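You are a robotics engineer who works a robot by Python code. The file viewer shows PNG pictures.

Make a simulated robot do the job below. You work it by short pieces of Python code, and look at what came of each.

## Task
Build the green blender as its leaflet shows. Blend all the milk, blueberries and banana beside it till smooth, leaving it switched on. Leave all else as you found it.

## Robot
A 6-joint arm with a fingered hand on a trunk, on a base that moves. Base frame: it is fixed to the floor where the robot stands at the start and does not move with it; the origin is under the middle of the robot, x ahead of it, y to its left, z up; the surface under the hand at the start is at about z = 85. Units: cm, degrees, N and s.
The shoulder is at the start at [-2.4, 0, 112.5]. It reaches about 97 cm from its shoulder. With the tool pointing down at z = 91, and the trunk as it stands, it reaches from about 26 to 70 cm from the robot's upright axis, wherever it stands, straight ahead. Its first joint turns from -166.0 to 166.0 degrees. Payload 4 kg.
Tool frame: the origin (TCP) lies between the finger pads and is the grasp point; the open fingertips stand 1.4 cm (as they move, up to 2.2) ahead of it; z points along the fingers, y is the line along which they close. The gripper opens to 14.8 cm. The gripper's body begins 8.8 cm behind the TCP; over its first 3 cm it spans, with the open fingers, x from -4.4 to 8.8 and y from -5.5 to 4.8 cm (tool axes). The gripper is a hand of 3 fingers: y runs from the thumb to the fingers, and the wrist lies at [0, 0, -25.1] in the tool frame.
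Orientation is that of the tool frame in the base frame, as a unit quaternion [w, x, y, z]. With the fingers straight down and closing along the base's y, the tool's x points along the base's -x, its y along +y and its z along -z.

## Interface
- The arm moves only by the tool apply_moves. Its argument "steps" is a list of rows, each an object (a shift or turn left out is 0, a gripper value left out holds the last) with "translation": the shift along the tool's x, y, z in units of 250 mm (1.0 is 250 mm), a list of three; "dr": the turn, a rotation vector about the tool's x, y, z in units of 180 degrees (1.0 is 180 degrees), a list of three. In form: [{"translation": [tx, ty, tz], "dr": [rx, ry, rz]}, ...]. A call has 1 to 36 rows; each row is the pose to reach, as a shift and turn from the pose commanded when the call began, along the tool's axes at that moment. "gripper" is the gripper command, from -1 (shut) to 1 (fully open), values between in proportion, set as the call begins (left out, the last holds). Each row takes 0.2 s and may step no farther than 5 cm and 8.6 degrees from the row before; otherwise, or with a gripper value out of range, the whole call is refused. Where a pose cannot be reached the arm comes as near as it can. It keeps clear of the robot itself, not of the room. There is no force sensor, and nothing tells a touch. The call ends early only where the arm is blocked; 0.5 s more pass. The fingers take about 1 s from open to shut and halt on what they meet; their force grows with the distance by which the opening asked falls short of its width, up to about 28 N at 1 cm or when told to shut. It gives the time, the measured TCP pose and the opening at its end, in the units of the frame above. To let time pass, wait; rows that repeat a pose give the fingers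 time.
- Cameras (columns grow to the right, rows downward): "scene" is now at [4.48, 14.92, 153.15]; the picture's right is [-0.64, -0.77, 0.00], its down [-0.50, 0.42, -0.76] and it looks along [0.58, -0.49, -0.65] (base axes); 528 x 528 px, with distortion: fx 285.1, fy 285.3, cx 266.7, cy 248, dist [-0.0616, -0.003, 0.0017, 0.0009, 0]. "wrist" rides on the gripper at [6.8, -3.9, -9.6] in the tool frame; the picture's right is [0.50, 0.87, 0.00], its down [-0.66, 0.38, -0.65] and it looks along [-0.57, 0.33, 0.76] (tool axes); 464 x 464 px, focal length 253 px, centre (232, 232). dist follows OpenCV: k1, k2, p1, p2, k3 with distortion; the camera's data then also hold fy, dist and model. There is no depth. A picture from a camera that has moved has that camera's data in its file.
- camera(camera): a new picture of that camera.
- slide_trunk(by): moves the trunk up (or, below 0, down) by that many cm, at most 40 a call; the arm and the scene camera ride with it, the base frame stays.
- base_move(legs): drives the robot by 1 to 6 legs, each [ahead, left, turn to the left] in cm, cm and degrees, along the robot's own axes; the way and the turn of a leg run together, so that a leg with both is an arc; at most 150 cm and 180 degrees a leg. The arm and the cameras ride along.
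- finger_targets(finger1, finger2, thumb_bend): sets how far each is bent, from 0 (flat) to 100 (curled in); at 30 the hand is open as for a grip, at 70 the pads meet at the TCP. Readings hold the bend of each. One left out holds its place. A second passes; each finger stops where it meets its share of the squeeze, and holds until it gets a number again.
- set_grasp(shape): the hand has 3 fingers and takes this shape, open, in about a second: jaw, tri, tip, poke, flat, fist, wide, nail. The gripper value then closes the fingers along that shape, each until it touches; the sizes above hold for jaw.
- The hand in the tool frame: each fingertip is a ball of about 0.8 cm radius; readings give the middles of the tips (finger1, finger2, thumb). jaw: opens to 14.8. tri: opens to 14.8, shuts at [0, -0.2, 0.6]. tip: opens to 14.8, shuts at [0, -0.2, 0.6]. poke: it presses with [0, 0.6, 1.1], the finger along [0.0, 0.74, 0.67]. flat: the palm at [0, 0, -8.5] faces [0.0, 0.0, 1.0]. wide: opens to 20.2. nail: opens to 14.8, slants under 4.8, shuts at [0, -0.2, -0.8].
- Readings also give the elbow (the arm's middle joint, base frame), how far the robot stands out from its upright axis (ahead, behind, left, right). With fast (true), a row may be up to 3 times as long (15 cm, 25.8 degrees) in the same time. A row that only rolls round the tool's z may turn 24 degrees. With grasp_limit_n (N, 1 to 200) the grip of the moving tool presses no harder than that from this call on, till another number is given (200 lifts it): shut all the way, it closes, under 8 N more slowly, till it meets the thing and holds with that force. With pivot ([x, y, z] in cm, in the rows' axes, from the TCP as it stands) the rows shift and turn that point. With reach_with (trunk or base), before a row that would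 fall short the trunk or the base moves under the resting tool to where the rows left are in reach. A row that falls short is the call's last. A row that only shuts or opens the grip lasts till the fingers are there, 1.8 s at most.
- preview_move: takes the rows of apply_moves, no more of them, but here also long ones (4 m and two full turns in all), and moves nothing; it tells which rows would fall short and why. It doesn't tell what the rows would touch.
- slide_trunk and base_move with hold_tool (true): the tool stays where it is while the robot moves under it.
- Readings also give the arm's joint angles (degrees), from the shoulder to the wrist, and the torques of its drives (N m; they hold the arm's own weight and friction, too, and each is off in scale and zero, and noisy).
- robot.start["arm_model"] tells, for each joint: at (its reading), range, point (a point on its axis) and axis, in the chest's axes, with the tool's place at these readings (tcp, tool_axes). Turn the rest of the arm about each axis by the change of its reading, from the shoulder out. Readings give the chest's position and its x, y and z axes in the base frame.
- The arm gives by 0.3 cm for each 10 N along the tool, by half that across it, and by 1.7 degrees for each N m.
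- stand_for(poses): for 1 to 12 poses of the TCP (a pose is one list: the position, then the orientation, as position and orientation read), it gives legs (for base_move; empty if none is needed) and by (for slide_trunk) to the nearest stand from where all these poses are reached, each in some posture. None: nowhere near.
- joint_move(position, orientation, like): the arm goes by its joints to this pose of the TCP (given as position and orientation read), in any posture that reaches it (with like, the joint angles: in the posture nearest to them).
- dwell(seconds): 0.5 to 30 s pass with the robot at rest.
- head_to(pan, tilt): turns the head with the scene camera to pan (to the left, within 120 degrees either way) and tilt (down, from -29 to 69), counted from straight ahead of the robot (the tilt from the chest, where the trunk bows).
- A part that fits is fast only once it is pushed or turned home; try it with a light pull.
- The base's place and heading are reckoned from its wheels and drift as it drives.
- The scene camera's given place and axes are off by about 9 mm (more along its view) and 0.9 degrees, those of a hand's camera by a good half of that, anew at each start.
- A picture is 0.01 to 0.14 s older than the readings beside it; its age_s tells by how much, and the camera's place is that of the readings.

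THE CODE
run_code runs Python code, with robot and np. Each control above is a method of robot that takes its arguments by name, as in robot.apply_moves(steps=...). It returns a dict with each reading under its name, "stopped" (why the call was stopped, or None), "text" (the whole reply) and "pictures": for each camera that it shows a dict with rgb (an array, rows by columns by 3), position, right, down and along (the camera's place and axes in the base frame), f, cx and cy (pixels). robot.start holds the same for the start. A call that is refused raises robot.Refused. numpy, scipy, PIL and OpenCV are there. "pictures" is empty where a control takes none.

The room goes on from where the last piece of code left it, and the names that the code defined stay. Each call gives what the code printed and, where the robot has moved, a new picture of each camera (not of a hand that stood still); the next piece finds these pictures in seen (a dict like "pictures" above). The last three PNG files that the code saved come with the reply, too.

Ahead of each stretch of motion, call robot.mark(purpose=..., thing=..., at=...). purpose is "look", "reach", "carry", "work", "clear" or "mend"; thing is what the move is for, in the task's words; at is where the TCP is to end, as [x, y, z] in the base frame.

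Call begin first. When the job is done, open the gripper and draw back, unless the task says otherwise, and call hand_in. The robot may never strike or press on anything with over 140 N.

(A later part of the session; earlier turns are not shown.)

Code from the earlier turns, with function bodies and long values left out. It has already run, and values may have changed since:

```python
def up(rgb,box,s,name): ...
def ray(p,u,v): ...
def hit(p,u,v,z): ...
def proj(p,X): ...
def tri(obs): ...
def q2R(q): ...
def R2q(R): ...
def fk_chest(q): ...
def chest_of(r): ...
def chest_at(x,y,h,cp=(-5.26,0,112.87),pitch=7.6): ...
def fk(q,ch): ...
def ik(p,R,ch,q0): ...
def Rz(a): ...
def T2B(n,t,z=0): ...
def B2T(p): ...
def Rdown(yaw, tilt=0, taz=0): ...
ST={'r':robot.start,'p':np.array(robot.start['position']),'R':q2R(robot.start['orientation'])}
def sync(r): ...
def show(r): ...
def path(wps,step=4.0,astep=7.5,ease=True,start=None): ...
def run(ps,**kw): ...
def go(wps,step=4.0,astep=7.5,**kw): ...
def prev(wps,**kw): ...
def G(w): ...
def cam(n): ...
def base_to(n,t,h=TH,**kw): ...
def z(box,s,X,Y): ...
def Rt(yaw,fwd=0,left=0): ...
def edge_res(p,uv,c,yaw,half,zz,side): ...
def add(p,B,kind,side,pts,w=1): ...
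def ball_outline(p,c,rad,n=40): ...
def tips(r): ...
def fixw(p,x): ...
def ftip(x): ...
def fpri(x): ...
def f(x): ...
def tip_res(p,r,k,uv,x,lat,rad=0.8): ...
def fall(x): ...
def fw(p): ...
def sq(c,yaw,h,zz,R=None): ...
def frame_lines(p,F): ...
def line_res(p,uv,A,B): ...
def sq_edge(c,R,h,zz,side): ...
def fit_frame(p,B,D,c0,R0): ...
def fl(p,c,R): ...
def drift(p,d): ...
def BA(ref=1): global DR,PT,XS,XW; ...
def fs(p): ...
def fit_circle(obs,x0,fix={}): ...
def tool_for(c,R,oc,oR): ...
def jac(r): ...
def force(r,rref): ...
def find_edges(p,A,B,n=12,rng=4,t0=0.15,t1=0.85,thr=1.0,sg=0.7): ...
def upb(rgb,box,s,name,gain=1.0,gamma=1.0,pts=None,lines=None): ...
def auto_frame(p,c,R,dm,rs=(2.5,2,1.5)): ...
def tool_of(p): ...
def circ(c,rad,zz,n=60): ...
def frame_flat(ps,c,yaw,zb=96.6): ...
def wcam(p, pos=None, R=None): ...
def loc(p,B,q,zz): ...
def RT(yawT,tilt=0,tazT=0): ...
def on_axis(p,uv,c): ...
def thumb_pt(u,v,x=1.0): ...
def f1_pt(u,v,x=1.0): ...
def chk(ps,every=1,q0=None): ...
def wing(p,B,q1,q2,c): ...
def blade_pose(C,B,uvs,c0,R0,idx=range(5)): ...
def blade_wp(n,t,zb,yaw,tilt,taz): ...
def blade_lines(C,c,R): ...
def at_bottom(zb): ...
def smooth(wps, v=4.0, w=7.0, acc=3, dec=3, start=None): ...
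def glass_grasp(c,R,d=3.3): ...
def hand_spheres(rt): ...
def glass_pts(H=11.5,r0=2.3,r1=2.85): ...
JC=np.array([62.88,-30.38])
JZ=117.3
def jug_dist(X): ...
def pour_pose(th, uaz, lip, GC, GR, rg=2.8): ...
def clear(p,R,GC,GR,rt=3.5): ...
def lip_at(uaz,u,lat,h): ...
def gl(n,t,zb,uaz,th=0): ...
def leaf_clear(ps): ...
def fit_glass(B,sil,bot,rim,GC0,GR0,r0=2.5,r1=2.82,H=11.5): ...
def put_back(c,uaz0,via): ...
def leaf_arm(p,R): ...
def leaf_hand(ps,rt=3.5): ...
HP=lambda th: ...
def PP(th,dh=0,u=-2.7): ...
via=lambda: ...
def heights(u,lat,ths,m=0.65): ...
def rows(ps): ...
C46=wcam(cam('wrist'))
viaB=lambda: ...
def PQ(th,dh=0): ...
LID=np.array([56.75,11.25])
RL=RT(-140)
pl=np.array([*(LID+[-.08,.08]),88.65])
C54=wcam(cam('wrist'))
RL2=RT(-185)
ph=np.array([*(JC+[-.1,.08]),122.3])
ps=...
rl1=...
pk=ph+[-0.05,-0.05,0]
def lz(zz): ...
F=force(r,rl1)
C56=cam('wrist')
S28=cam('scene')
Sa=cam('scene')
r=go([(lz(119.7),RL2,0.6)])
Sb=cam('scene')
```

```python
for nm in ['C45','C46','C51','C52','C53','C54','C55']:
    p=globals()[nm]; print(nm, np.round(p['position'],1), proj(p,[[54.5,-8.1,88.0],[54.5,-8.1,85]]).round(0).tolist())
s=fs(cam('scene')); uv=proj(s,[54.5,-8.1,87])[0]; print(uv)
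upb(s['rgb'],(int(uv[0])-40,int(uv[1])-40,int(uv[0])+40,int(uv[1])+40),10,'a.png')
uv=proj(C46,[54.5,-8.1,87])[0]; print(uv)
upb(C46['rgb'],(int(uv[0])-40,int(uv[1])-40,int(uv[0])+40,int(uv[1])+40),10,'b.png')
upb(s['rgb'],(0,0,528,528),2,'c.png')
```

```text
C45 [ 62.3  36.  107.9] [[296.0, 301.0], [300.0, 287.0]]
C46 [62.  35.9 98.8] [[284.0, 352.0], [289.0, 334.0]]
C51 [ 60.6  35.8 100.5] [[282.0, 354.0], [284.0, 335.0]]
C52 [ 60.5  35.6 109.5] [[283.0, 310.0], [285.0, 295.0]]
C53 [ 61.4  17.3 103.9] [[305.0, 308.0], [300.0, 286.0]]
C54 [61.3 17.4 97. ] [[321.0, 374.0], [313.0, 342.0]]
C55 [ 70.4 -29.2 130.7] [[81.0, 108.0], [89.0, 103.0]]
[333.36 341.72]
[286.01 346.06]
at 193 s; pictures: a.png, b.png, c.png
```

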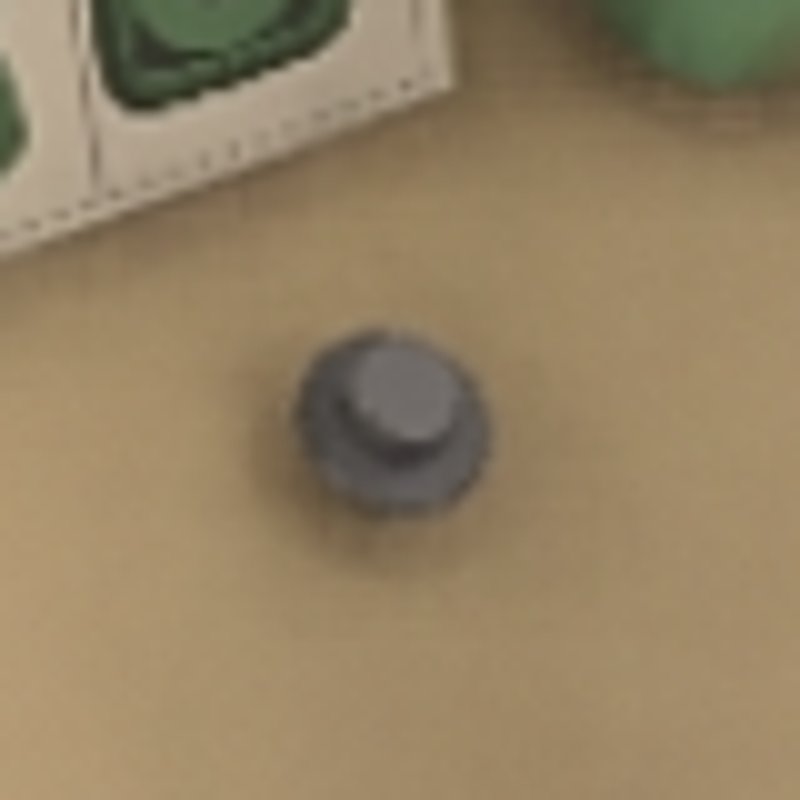

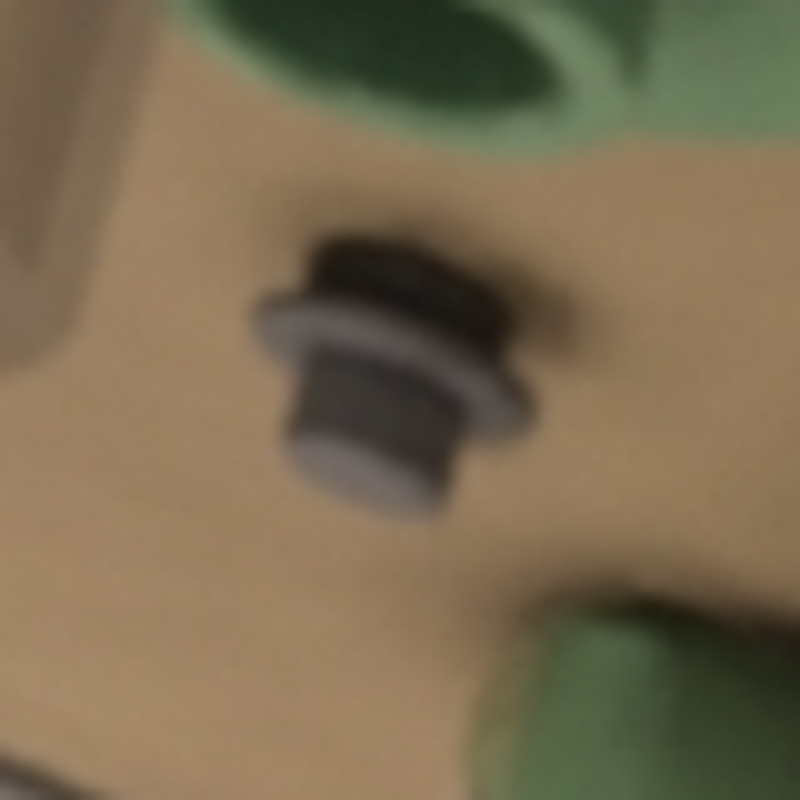

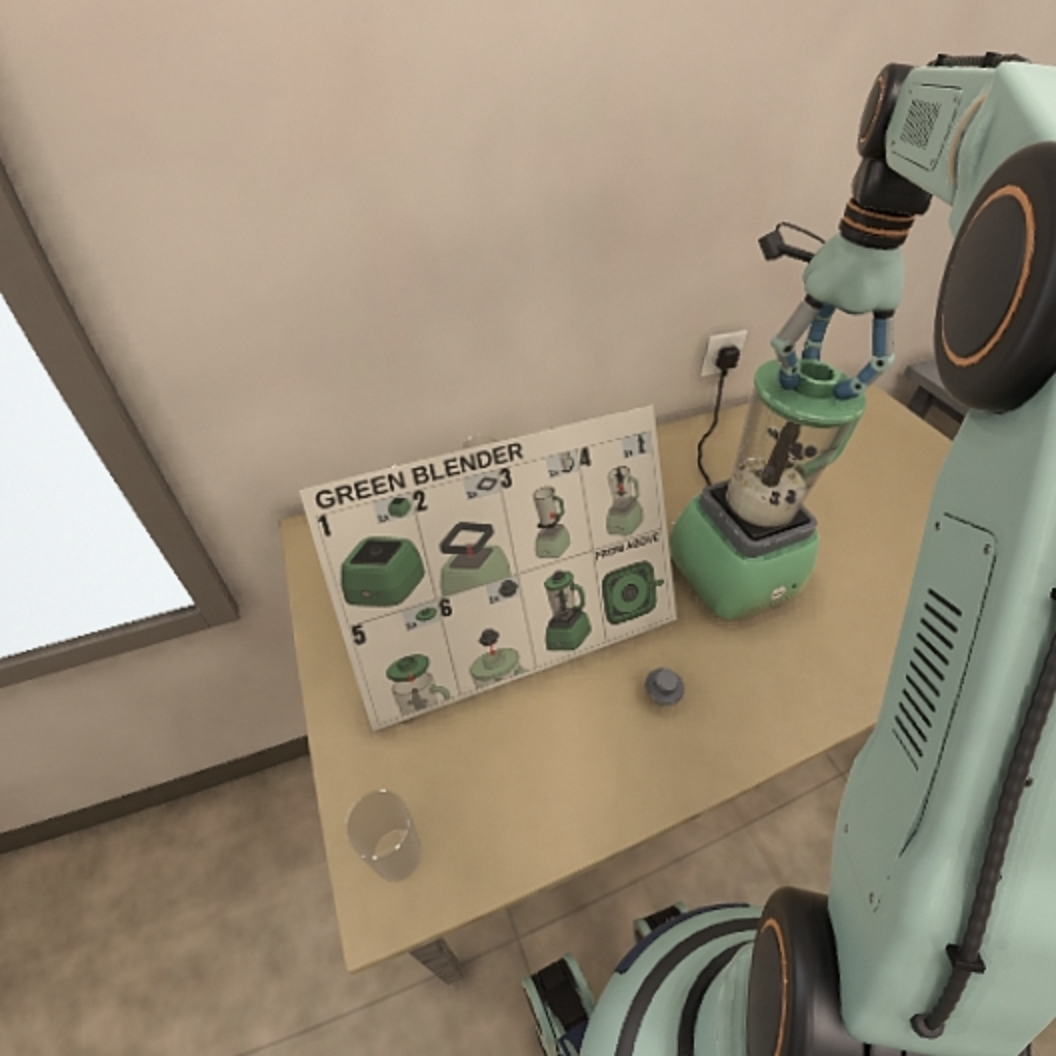

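```python
RC=RT(-165)
capc=np.array([54.5,-8.1,88.0])
wp=[(lz(123.0),RL2,2.5),(T2B(63.5,-8.0,124.0),RT(-178)),(T2B(56.5,2.2,113.0),RT(-169)),(np.r_[capc[:2]+[-0.1,0.06],94.0],RC)]
ps=smooth(wp,start=(lz(119.2),RL2))
print(len(ps)); chk(ps,3)
print([ (round(float(np.linalg.norm(p[:2]-np.array([62.88,-30.38]))),1),round(p[2],1)) for p,R in ps])
print(leaf_hand(ps))
```

```text
17
0 [ 67.9 -15.5 120. ] [38. 20. 70.  5. 85. 57.] 0.0 wrist [ 68. -15. 145.]
3 [ 67.1 -14.  123.5] [37. 17. 68.  5. 89. 55.] 0.0 wrist [ 67. -14. 149.]
6 [ 61.   -4.2 122.4] [31. -0. 93.  4. 81. 54.] 0.0 wrist [ 61.  -4. 147.]
9 [ 56.6   2.  113.5] [ 25.  -8. 116.   3.  65.  54.] 0.0 wrist [ 57.   2. 139.]
12 [ 55.3   3.8 103.8] [ 22.  -3. 129.   4.  47.  53.] 0.0 wrist [ 55.   4. 129.]
15 [54.8  4.4 95. ] [ 20.   7. 136.   5.  31.  51.] 0.0 wrist [ 55.   4. 120.]
16 [54.8  4.4 94. ] [ 20.   8. 136.   5.  29.  50.] 0.0 wrist [ 55.   4. 119.]
[(0.2, np.float64(120.0)), (0.2, np.float64(121.4)), (0.2, np.float64(122.8)), (1.8, np.float64(123.5)), (6.4, np.float64(123.9)), (10.0, np.float64(123.9)), (13.4, np.float64(122.4)), (16.5, np.float64(119.8)), (19.2, np.float64(116.7)), (20.9, np.float64(113.5)), (21.8, np.float64(110.6)), (22.6, np.float64(107.3)), (23.2, np.float64(103.8)), (23.6, np.float64(100.1)), (23.8, np.float64(97.1)), (23.9, np.float64(95.0)), (23.9, np.float64(94.0))]
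7.225438114621062
at 193 s; pictures: none, as the robot has not moved
```

```python
robot.mark(purpose="work",thing="lid",at=lz(119.15).tolist())
r=run([(lz(119.4),RL2),(lz(119.15),RL2)]); print(force(r,rl1))
robot.mark(purpose="clear",thing="lid",at=lz(123).tolist())
r=run([(lz(119.2),RL2)],gripper=G(7.0)); print(r['width'])
robot.mark(purpose="reach",thing="cap",at=[54.4,-8.05,88.0])
r=run(ps)
C63=wcam(cam('wrist')); S63=fs(cam('scene'))
uv=proj(C63,capc)[0]; print(uv)
b=(int(uv[0])-70,int(uv[1])-70,int(uv[0])+70,int(uv[1])+70); print(b)
upb(C63['rgb'],b,6,'a.png',lines=[proj(C63,circ(capc[:2],1.25,88.0)),proj(C63,circ(capc[:2],2.2,86.4))])
upb(C63['rgb'],b,6,'b.png')
```

```text
t 194.0 pos [62.93, -30.3, 119.34] T [ 68.13 -15.37 119.34] q [0.0, 0.988, -0.156, 0.0] w 4.82 bend [59.0, 58.0, 57.0] stop None
  J [37.5, 20.0, 0.0, 70.3, 4.6, 83.7, 57.3] tq [-0.37, -14.88, 0.19, -6.91, 0.07, -0.54, 0.07] base [28.5, 9.3, -12.9] trunk [-27.5, 4.2]
  err [0.2  0.05 0.19] rot [0.   0.   0.05]
[-1.06  1.68  2.71]
t 195.5 pos [62.93, -30.32, 119.34] T [ 68.14 -15.39 119.34] q [0.001, 0.988, -0.155, 0.0] w 7.37 bend [49.0, 49.0, 51.0] stop None
  J [37.4, 20.0, 0.0, 70.3, 4.6, 83.7, 57.3] tq [0.03, -14.66, -0.38, -6.19, -0.03, 0.03, 0.14] base [28.49, 9.29, -13.0] trunk [-27.5, 4.2]
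  err [0.2  0.03 0.14] rot [-0.11  0.02  0.17]
7.37
t 199.3 pos [54.69, -8.12, 94.02] T [55.11  4.39 94.02] q [0.0, 1.0, 0.016, -0.001] w 7.01 bend [51.0, 51.0, 51.0] stop None
  J [20.0, 8.7, 0.0, 135.4, 5.2, 28.9, 50.9] tq [-0.71, -11.07, -0.09, -4.45, 0.13, -0.13, 0.12] base [28.49, 9.3, -13.0] trunk [-27.5, 4.2]
  err [ 0.29 -0.08  0.02] rot [-0.    0.11 -0.17]
[224.36 174.17]
(154, 104, 294, 244)
at 199 s; pictures: scene, wrist, a.png, b.png
```

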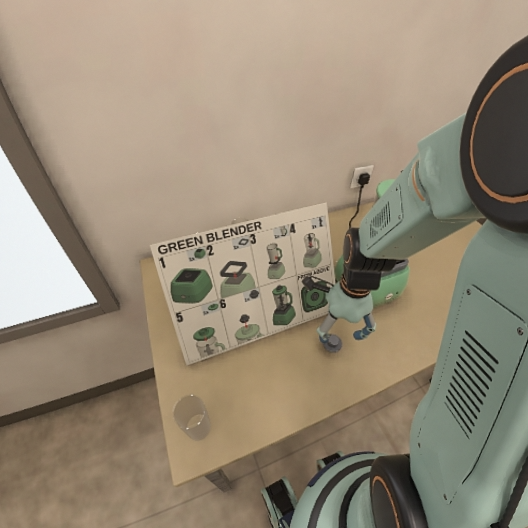

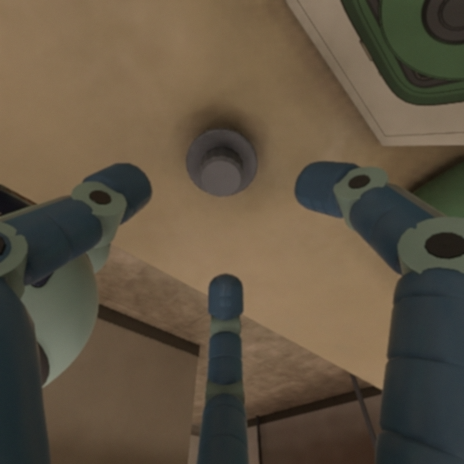

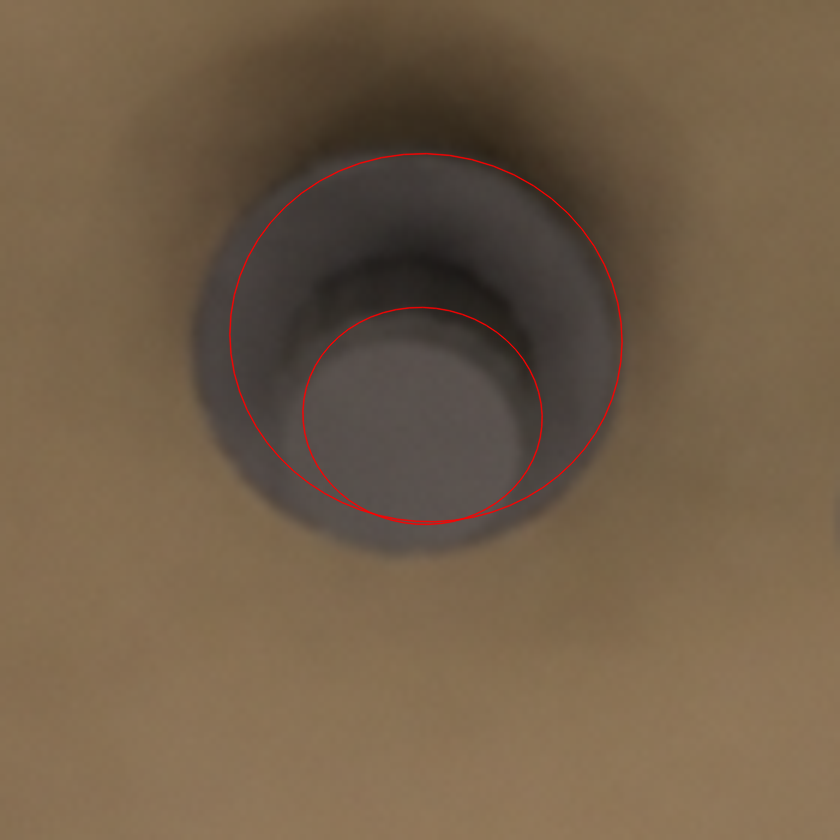

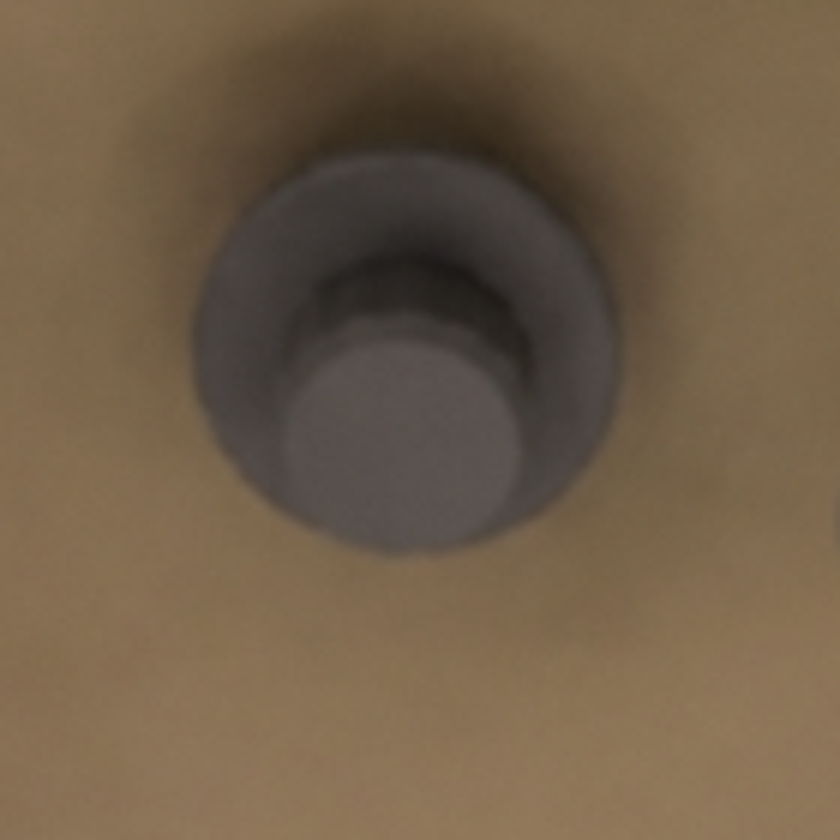

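```python
b=(154,104)
fl=[(193,345),(405,150),(622,350),(410,556),(255,210),(560,210),(255,485),(560,490)]
kn=[(285,445),(402,338),(521,445),(405,552),(320,368),(487,368),(487,522)]
for zz in (86.2,86.5,86.8): fit_circle([(C63,z(b,6,*q)) for q in fl],[54.5,-8.1,zz,2.2],{2:zz})
for zz in (88.0,88.3,88.6): fit_circle([(C63,z(b,6,*q)) for q in kn],[54.5,-8.1,zz,1.2],{2:zz})
b46=(246,306)
kt=(C46,z(b46,10,368,478)); fc=(C46,z(b46,10,395,368)); 
print(tri([kt,(C63,z(b,6,403,445))])); print(tri([fc,(C63,z(b,6,407,350))]))
print(tri([kt,(C63,z(b,6,403,445)),(s,z((293,301),10,403,393))]))
L=[proj(C46,circ([54.35,-8.1],r_,z_)) for r_,z_ in [(1.25,88.3),(2.4,86.5),(1.65,85.0)]]
upb(C46['rgb'],(246,306,326,386),10,'a.png',lines=L)
```

```text
circle [54.13 -8.08 86.2   2.46] T [54.56  4.31 86.2 ] 0.04
circle [54.26 -8.01 86.5   2.41] T [54.68  4.4  86.5 ] 0.04
circle [54.4  -7.95 86.8   2.37] T [54.79  4.49 86.8 ] 0.04
circle [54.11 -8.11 88.    1.26] T [54.54  4.27 88.  ] 0.01
circle [54.26 -8.03 88.3   1.23] T [54.67  4.38 88.3 ] 0.01
circle [54.41 -7.96 88.6   1.21] T [54.8   4.49 88.6 ] 0.01
Traceback (most recent call last):
  File "code98", line 8, in <module>
    print(tri([kt,(C63,z(b,6,403,445))])); print(tri([fc,(C63,z(b,6,407,350))]))
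          ~~~^^^^^^^^^^^^^^^^^^^^^^^^^^^
  File "code2", line 21, in tri
    rs=[ray(*o) for o in obs]
        ~~~^^^^
TypeError: ray() missing 1 required positional argument: 'v'
at 199 s; pictures: none, as the robot has not moved
```

```python
kt=(C46,*z(b46,10,368,478)); fc=(C46,*z(b46,10,395,368))
print(tri([kt,(C63,*z(b,6,403,445))])); print(tri([fc,(C63,*z(b,6,407,350))]))
print(tri([kt,(C63,*z(b,6,403,445)),(s,*z((293,301),10,403,393))]))
L=[proj(C46,circ([54.26,-8.03],r_,z_)) for r_,z_ in [(1.23,88.3),(2.4,86.5),(1.7,85.0)]]
upb(C46['rgb'],(246,306,326,386),10,'a.png',lines=L)
print(ST['r']['fingertips'])
```

```text
(array([54.33, -7.98, 88.34]), [0.01, 0.01])
(array([54.41, -7.87, 86.57]), [0.08, 0.08])
(array([54.39, -7.82, 88.36]), [0.03, 0.16, 0.17])
[[3.83, 2.22, 0.6], [-3.77, 2.21, 0.65], [-0.02, -4.37, 0.58]]
at 199 s; pictures: a.png
```

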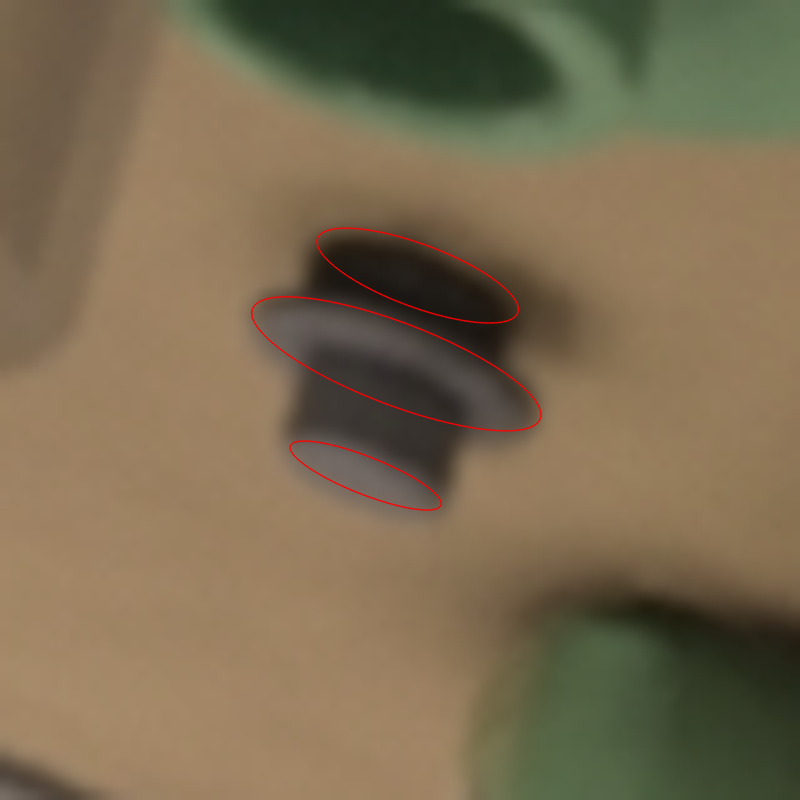

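```python
cg=np.array([54.3-0.24,-8.0+0.07,88.05])
robot.mark(purpose="reach",thing="cap",at=cg.tolist())
r=run(smooth([(cg+[0,0,2.0],RC,2.5),(cg,RC,1.5)],acc=1,dec=2),gripper=G(4.4))
rc0=r
r=run([(cg,RC)],gripper=-1,grasp_limit_n=20)
print(r['fingertips']); print(tips(r).round(2), force(r,rc0))
C64=wcam(cam('wrist'))
upb(C64['rgb'],(132,152,332,352),4,'a.png',gain=1.5)
```

```text
t 200.6 pos [54.27, -7.94, 87.95] T [54.67  4.47 87.95] q [0.0, 1.0, 0.016, -0.001] w 4.34 bend [58.0, 58.0, 58.0] stop None
  J [19.6, 17.9, 0.0, 137.1, 8.1, 18.0, 48.0] tq [-0.85, -13.05, 0.12, -3.58, 0.07, -0.14, 0.07] base [28.49, 9.3, -13.0] trunk [-27.5, 4.2]
  err [ 0.21 -0.01 -0.1 ] rot [-0.    0.11 -0.17]
t 201.5 pos [54.28, -8.01, 88.28] T [54.69  4.41 88.28] q [0.001, 1.0, 0.016, 0.0] w 3.05 bend [60.0, 61.0, 61.0] stop None
  J [19.7, 17.7, 0.0, 137.1, 7.9, 18.2, 48.2] tq [-1.66, -10.16, -0.47, -2.63, 0.01, 0.03, 0.05] base [28.49, 9.29, -13.0] trunk [-27.5, 4.2]
  err [ 0.22 -0.08  0.23] rot [-0.11 -0.   -0.17]
[[2.15, 1.2, 0.71], [-2.04, 1.18, 0.71], [-0.04, -2.45, 0.59]]
[[56.47 -9.14 87.57]
 [52.28 -9.26 87.57]
 [54.16 -5.56 87.69]] [ 0.12 -0.71  6.88]
at 202 s; pictures: scene, wrist, a.png
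```

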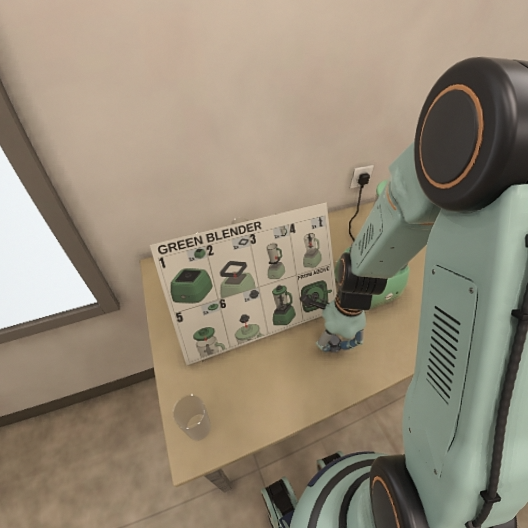

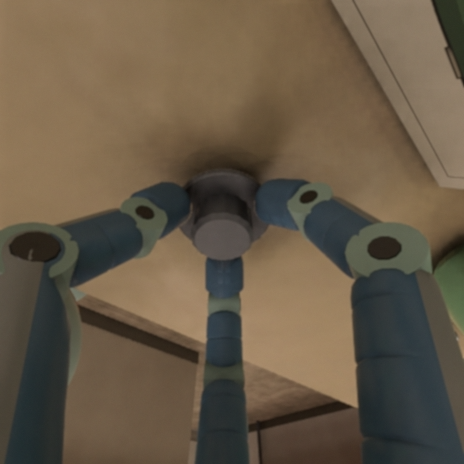

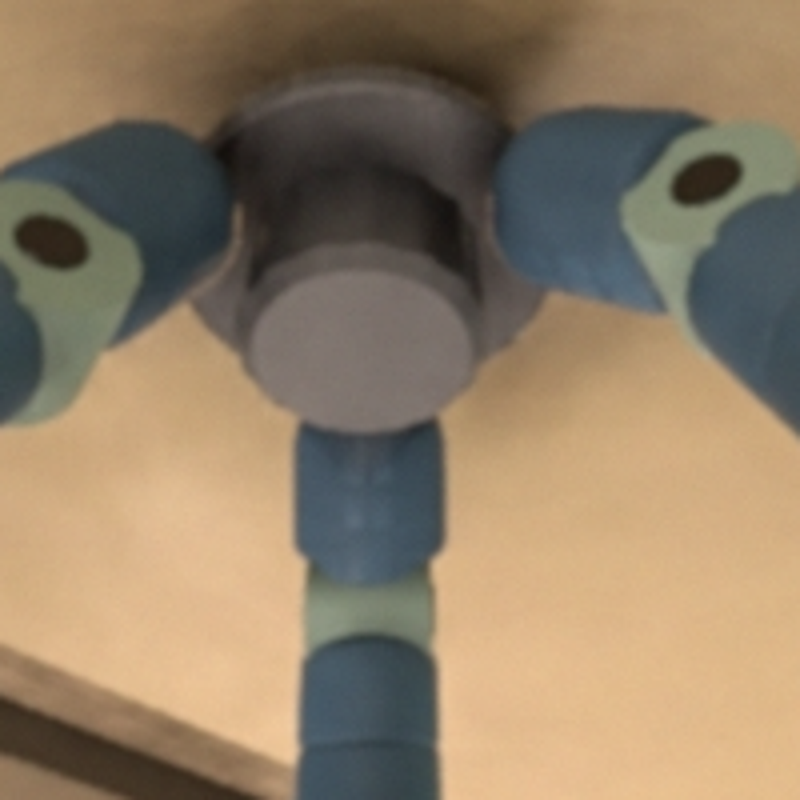

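```python
cg2=cg+[0,0,0.42]
r=run([(cg2,RC)]*3,gripper=-1,grasp_limit_n=20)
print(r['fingertips']); print(tips(r).round(2), force(r,rc0))
C65=wcam(cam('wrist'))
upb(C65['rgb'],(132,152,332,352),4,'a.png',gain=1.5)
```

```text
t 202.3 pos [54.18, -8.01, 88.36] T [54.59  4.38 88.36] q [0.0, 1.0, 0.016, -0.001] w 2.99 bend [65.0, 66.0, 62.0] stop None
  J [19.7, 17.1, 0.0, 137.3, 7.9, 18.7, 48.2] tq [-0.55, -12.21, -0.04, -3.61, 0.06, -0.06, 0.08] base [28.49, 9.3, -13.0] trunk [-27.5, 4.2]
  err [ 0.12 -0.08 -0.11] rot [-0.    0.11 -0.17]
[[1.61, 1.02, 0.43], [-1.6, 0.76, 0.32], [-0.01, -1.89, 0.41]]
[[55.82 -8.98 87.93]
 [52.6  -8.82 88.04]
 [54.11 -6.12 87.95]] [0.37 0.15 0.81]
at 202 s; pictures: scene, wrist, a.png
```

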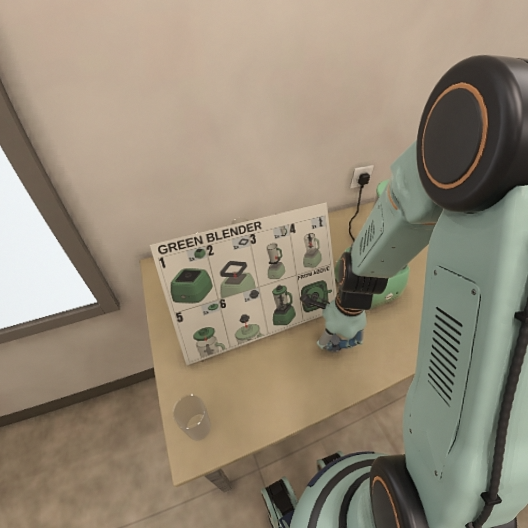

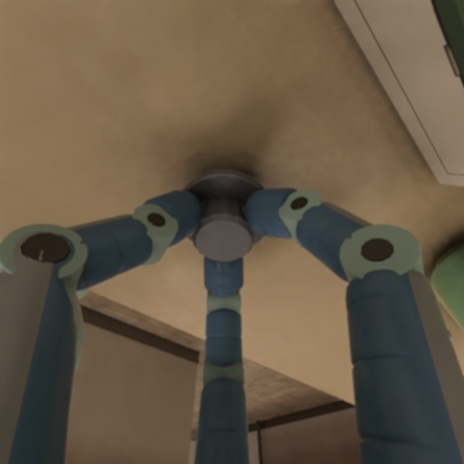

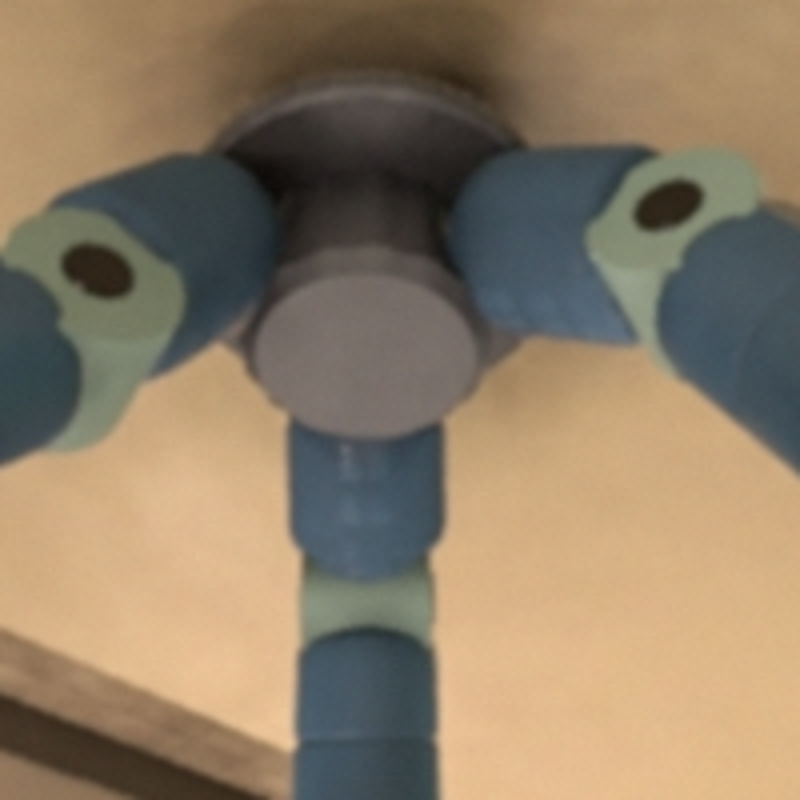

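```python
b=(132,152)
kn=[(254,353),(365,273),(478,353),(367,438),(285,297),(447,297),(447,412),(287,412)]
c1=fit_circle([(C65,z(b,4,*q)) for q in kn],[54.3,-8.0,88.4,1.23],{3:1.23})
kn64=[(250,350),(360,269),(474,350),(362,433),(281,293),(443,293),(443,408),(283,408)]
c0=fit_circle([(C64,z(b,4,*q)) for q in kn64],[54.3,-8.0,88.4,1.23],{3:1.23})
r=ST['r']; Rm=q2R(r['orientation']); print('knob top in tool',Rm.inv().apply(c1[:3]-r['position']))
cx=c1[:2]
L=[proj(C65,circ(cx,r_,c1[2]+z_)) for r_,z_ in [(1.23,0),(2.4,-1.75),(2.4,-2.05)]]
upb(C65['rgb'],(132,152,332,352),4,'a.png',gain=1.5,lines=L)
JCx=np.array([62.88,-30.38])
RK=RT(-185)
wp=[(cg2+[0,0,3],RC,2.0),(T2B(55.6,3.6,106),RT(-167)),(T2B(58.0,0.0,120.0),RT(-172)),(T2B(63.5,-8.0,126.0),RT(-179)),(np.r_[JCx+[-0.17,0.06],125.0],RK,3.0)]
ps=smooth(wp); print(len(ps)); chk(ps,3)
print([ (round(float(np.linalg.norm(p[:2]-JCx)),1),round(float(p[2]),1)) for p,R in ps]); print(leaf_hand(ps,2.0))
```

```text
circle [54.2  -8.04 88.69  1.23] T [54.62  4.36 88.69] 0.01
circle [54.23 -8.04 88.38  1.23] T [54.65  4.37 88.38] 0.01
knob top in tool [ 0.02  0.03 -0.33]
18
0 [54.5  4.4 88.8] [ 20.  16. 138.   8.  19.  48.] 0.0 wrist [ 54.   4. 114.]
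3 [54.6  4.4 94.4] [ 20.   7. 136.   5.  29.  51.] 0.0 wrist [ 55.   4. 120.]
6 [ 55.7   3.5 106.8] [ 22.  -5. 126.   4.  53.  53.] 0.0 wrist [ 56.   4. 132.]
9 [ 57.5   0.8 118.3] [ 26.  -8. 108.   4.  73.  54.] 0.0 wrist [ 57.   1. 143.]
12 [ 62.6  -6.6 125.7] [33.  4. 83.  4. 87. 55.] 0.0 wrist [ 63.  -7. 151.]
15 [ 66.9 -13.6 125.6] [37. 17. 65.  5. 92. 57.] 0.0 wrist [ 67. -14. 151.]
17 [ 67.9 -15.4 125. ] [38. 20. 60.  5. 93. 57.] 0.0 wrist [ 68. -15. 150.]
[(24.1, 88.8), (24.1, 89.7), (24.1, 91.4), (24.0, 94.4), (23.7, 98.4), (23.2, 102.8), (22.7, 106.8), (21.9, 110.8), (20.8, 114.8), (19.4, 118.3), (17.5, 121.2), (14.3, 123.9), (10.5, 125.7), (7.3, 126.0), (4.3, 125.9), (2.2, 125.6), (0.8, 125.2), (0.2, 125.0)]
6.153679932892718
at 202 s; pictures: a.png
```

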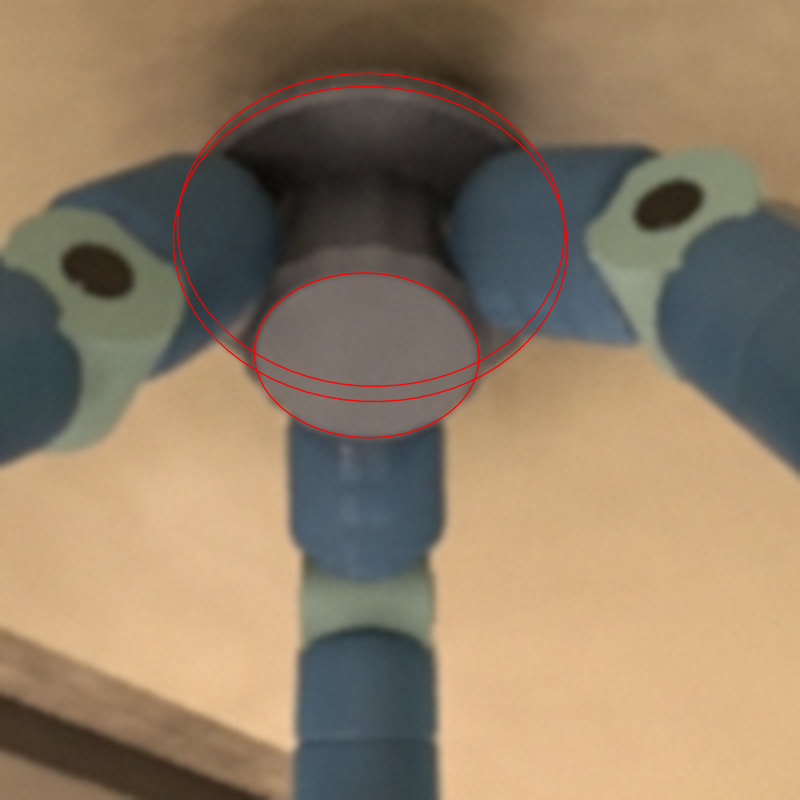

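```python
wp=[(cg2+[0,0,3],RC,2.0),(T2B(55.6,3.6,106),RT(-167)),(T2B(58.0,0.0,120.0),RT(-172)),(T2B(63.5,-8.0,126.5),RT(-179)),(np.r_[JCx+[-0.17,0.06],126.0],RK,3.0)]
ps=smooth(wp)
robot.mark(purpose="carry",thing="cap",at=[62.88,-30.38,121.3])
r=run(ps); rc1=r; print(r['fingertips'])
C66=wcam(cam('wrist')); S66=fs(cam('scene'))
upb(C66['rgb'],(132,92,332,292),4,'a.png',gain=1.3,lines=[proj(C66,circ(JCx,r_,119.6)) for r_ in (1.8,2.25)])
upb(C66['rgb'],(132,92,332,292),4,'b.png',gain=1.3)
upb(S66['rgb'],(360,130,460,230),8,'c.png')
```

```text
t 206.4 pos [62.73, -30.42, 126.0] T [ 67.97 -15.53 126.  ] q [0.002, 0.988, -0.154, 0.001] w 2.97 bend [65.0, 66.0, 62.0] stop None
  J [38.2, 21.0, 0.0, 57.6, 4.6, 95.1, 57.4] tq [0.03, -17.18, -0.46, -7.09, -0.01, -0.2, 0.04] base [28.49, 9.3, -13.0] trunk [-27.5, 4.2]
  err [ 0.02 -0.1   0.  ] rot [-0.24 -0.08  0.28]
[[1.73, 0.73, 0.47], [-1.49, 0.74, 0.42], [0.01, -1.95, 0.39]]
at 206 s; pictures: scene, wrist, a.png, b.png, c.png
```

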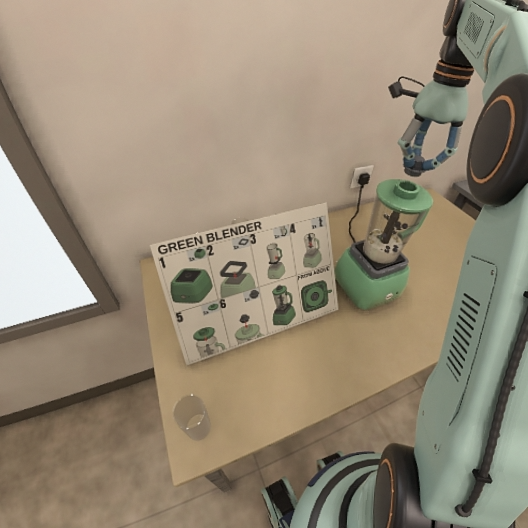

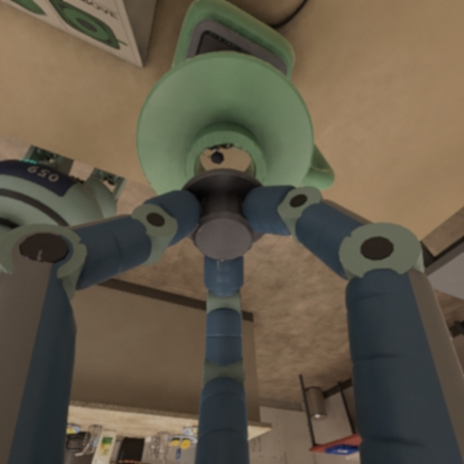

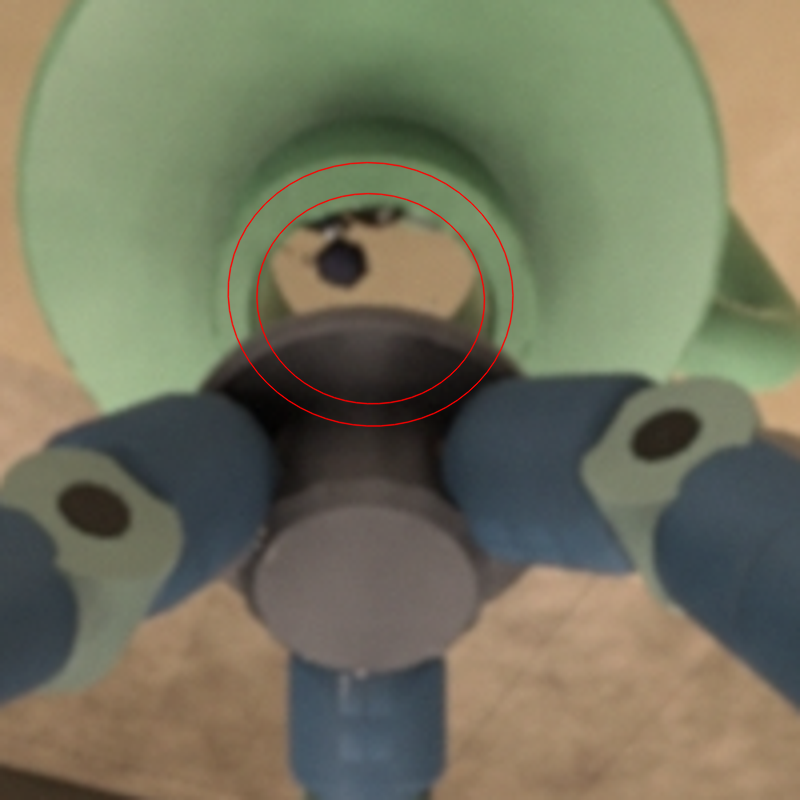

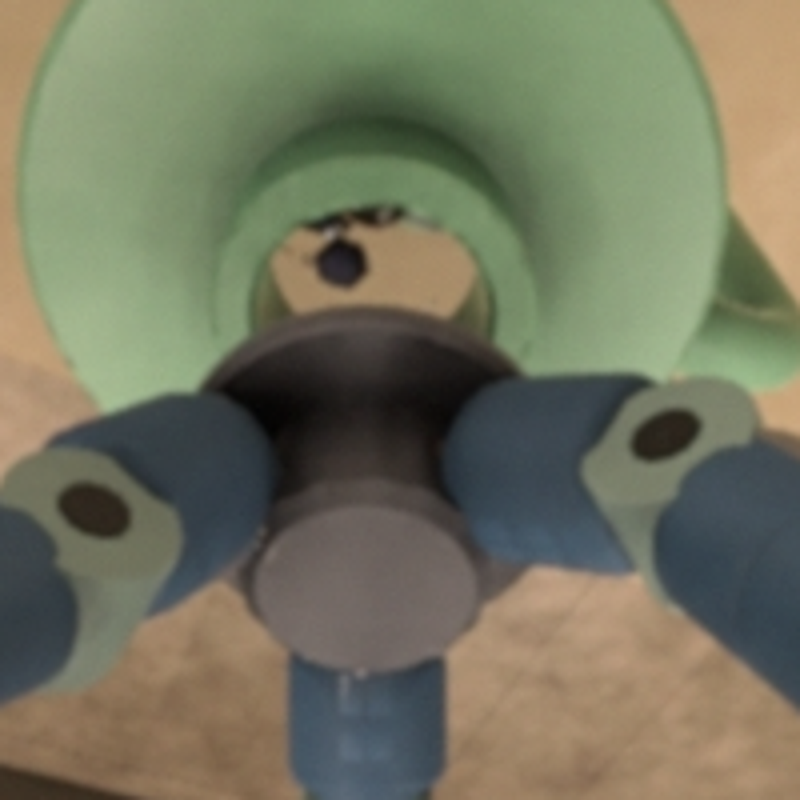

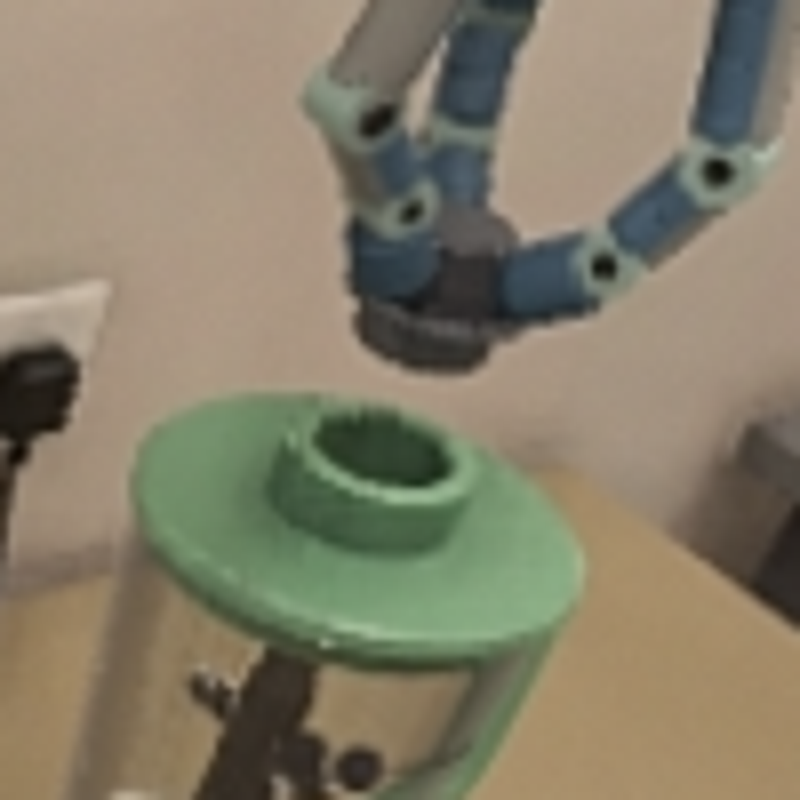

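```python
b=(132,92)
inn=[(250,320),(258,270),(290,228),(370,205),(440,222),(484,270),(494,320)]
out=[(215,310),(240,228),(290,177),(370,155),(455,177),(515,238),(536,310)]
for zz in (119.6,120.0,120.3):
    fit_circle([(C66,z(b,4,*q)) for q in inn],[62.8,-30.4,zz,1.8],{2:zz})
    fit_circle([(C66,z(b,4,*q)) for q in out],[62.8,-30.4,zz,2.4],{2:zz})
hc=(S66,*z((360,130),8,383,449))
for zz in (119.6,120.0,120.3): print(hit(*hc,zz))
print(tri([hc,(C66,*z(b,4,372,316))]))
kn=[(254,585),(365,505),(478,585),(366,671),(285,529),(447,529),(447,644),(287,644)]
c2=fit_circle([(C66,z(b,4,*q)) for q in kn],[62.8,-30.4,126.3,1.23],{3:1.23})
r=ST['r']; print('knob top in tool',q2R(r['orientation']).inv().apply(c2[:3]-r['position']))
L=[proj(S66,circ(c2[:2],r_,c2[2]+z_)) for r_,z_ in [(1.23,0),(2.4,-1.9),(1.7,-3.38)]]+[proj(S66,circ([62.75,-30.5],r_,120)) for r_ in (1.85,2.45)]
upb(S66['rgb'],(360,130,460,230),8,'c.png',lines=L)
```

```text
circle [ 62.59 -30.46 119.6    1.96] T [ 67.83 -15.6  119.6 ] 0.02
circle [ 62.69 -30.5  119.6    2.54] T [ 67.94 -15.62 119.6 ] 0.02
circle [ 62.79 -30.43 120.     1.91] T [ 68.03 -15.52 120.  ] 0.02
circle [ 62.89 -30.47 120.     2.47] T [ 68.13 -15.54 120.  ] 0.02
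circle [ 62.95 -30.41 120.3    1.87] T [ 68.17 -15.47 120.3 ] 0.02
circle [ 63.05 -30.44 120.3    2.42] T [ 68.28 -15.48 120.3 ] 0.02
[ 62.97 -30.51 119.6 ]
[ 62.65 -29.82 120.  ]
[ 62.42 -29.3  120.3 ]
(array([ 62.84, -30.39, 119.72]), [0.07, 0.07])
circle [ 62.79 -30.49 126.21   1.23] T [ 68.04 -15.59 126.21] 0.01
knob top in tool [ 0.08  0.05 -0.21]
at 206 s; pictures: c.png
```

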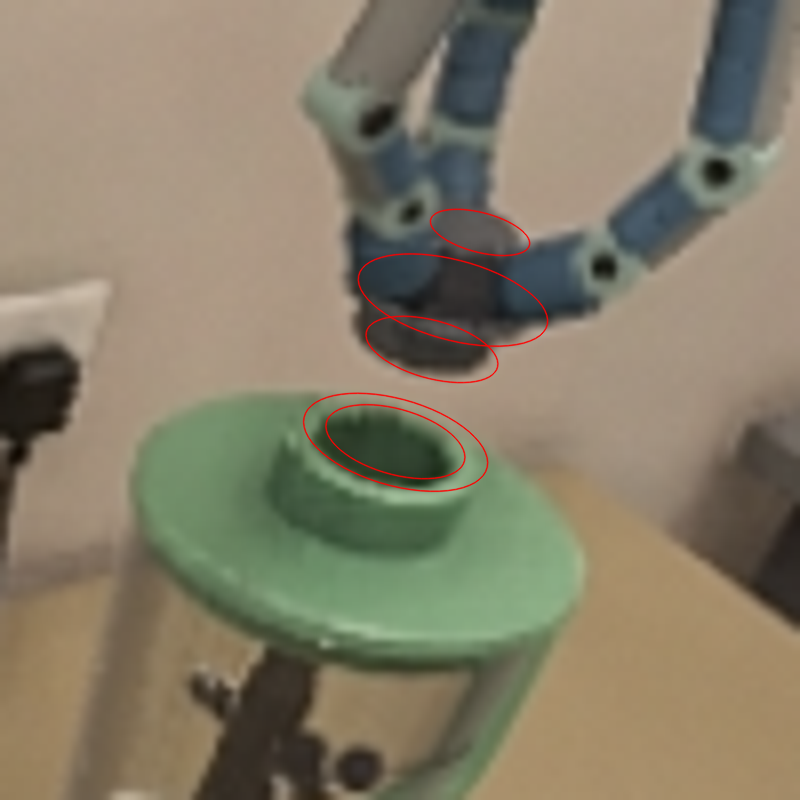

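```python
pc=np.array([62.62,-30.40])
def cz(zz): return np.array([pc[0],pc[1],zz])
robot.mark(purpose="carry",thing="cap",at=cz(121.6).tolist())
r=run([(cz(zz),RK) for zz in (125.3,124.3,123.5,123.0,122.6,122.4)]); rc2=r
print(force(r,rc1), r['fingertips'])
C67=wcam(cam('wrist')); S67=fs(cam('scene'))
upb(C67['rgb'],(132,92,332,292),4,'b.png',gain=1.3)
upb(S67['rgb'],(360,130,460,230),8,'c.png')
```

```text
t 207.9 pos [62.72, -30.48, 122.46] T [ 67.97 -15.59 122.46] q [0.002, 0.988, -0.154, 0.001] w 2.95 bend [65.0, 66.0, 62.0] stop None
  J [37.9, 20.0, 0.0, 65.2, 4.5, 88.6, 57.1] tq [-0.77, -16.46, 0.32, -7.33, 0.19, -0.42, 0.06] base [28.49, 9.3, -13.0] trunk [-27.5, 4.2]
  err [ 0.1  -0.08  0.06] rot [-0.24 -0.08  0.28]
[-1.28  0.15  0.48] [[1.69, 0.93, 0.42], [-1.49, 0.74, 0.42], [0.01, -1.95, 0.39]]
at 208 s; pictures: scene, wrist, b.png, c.png
```

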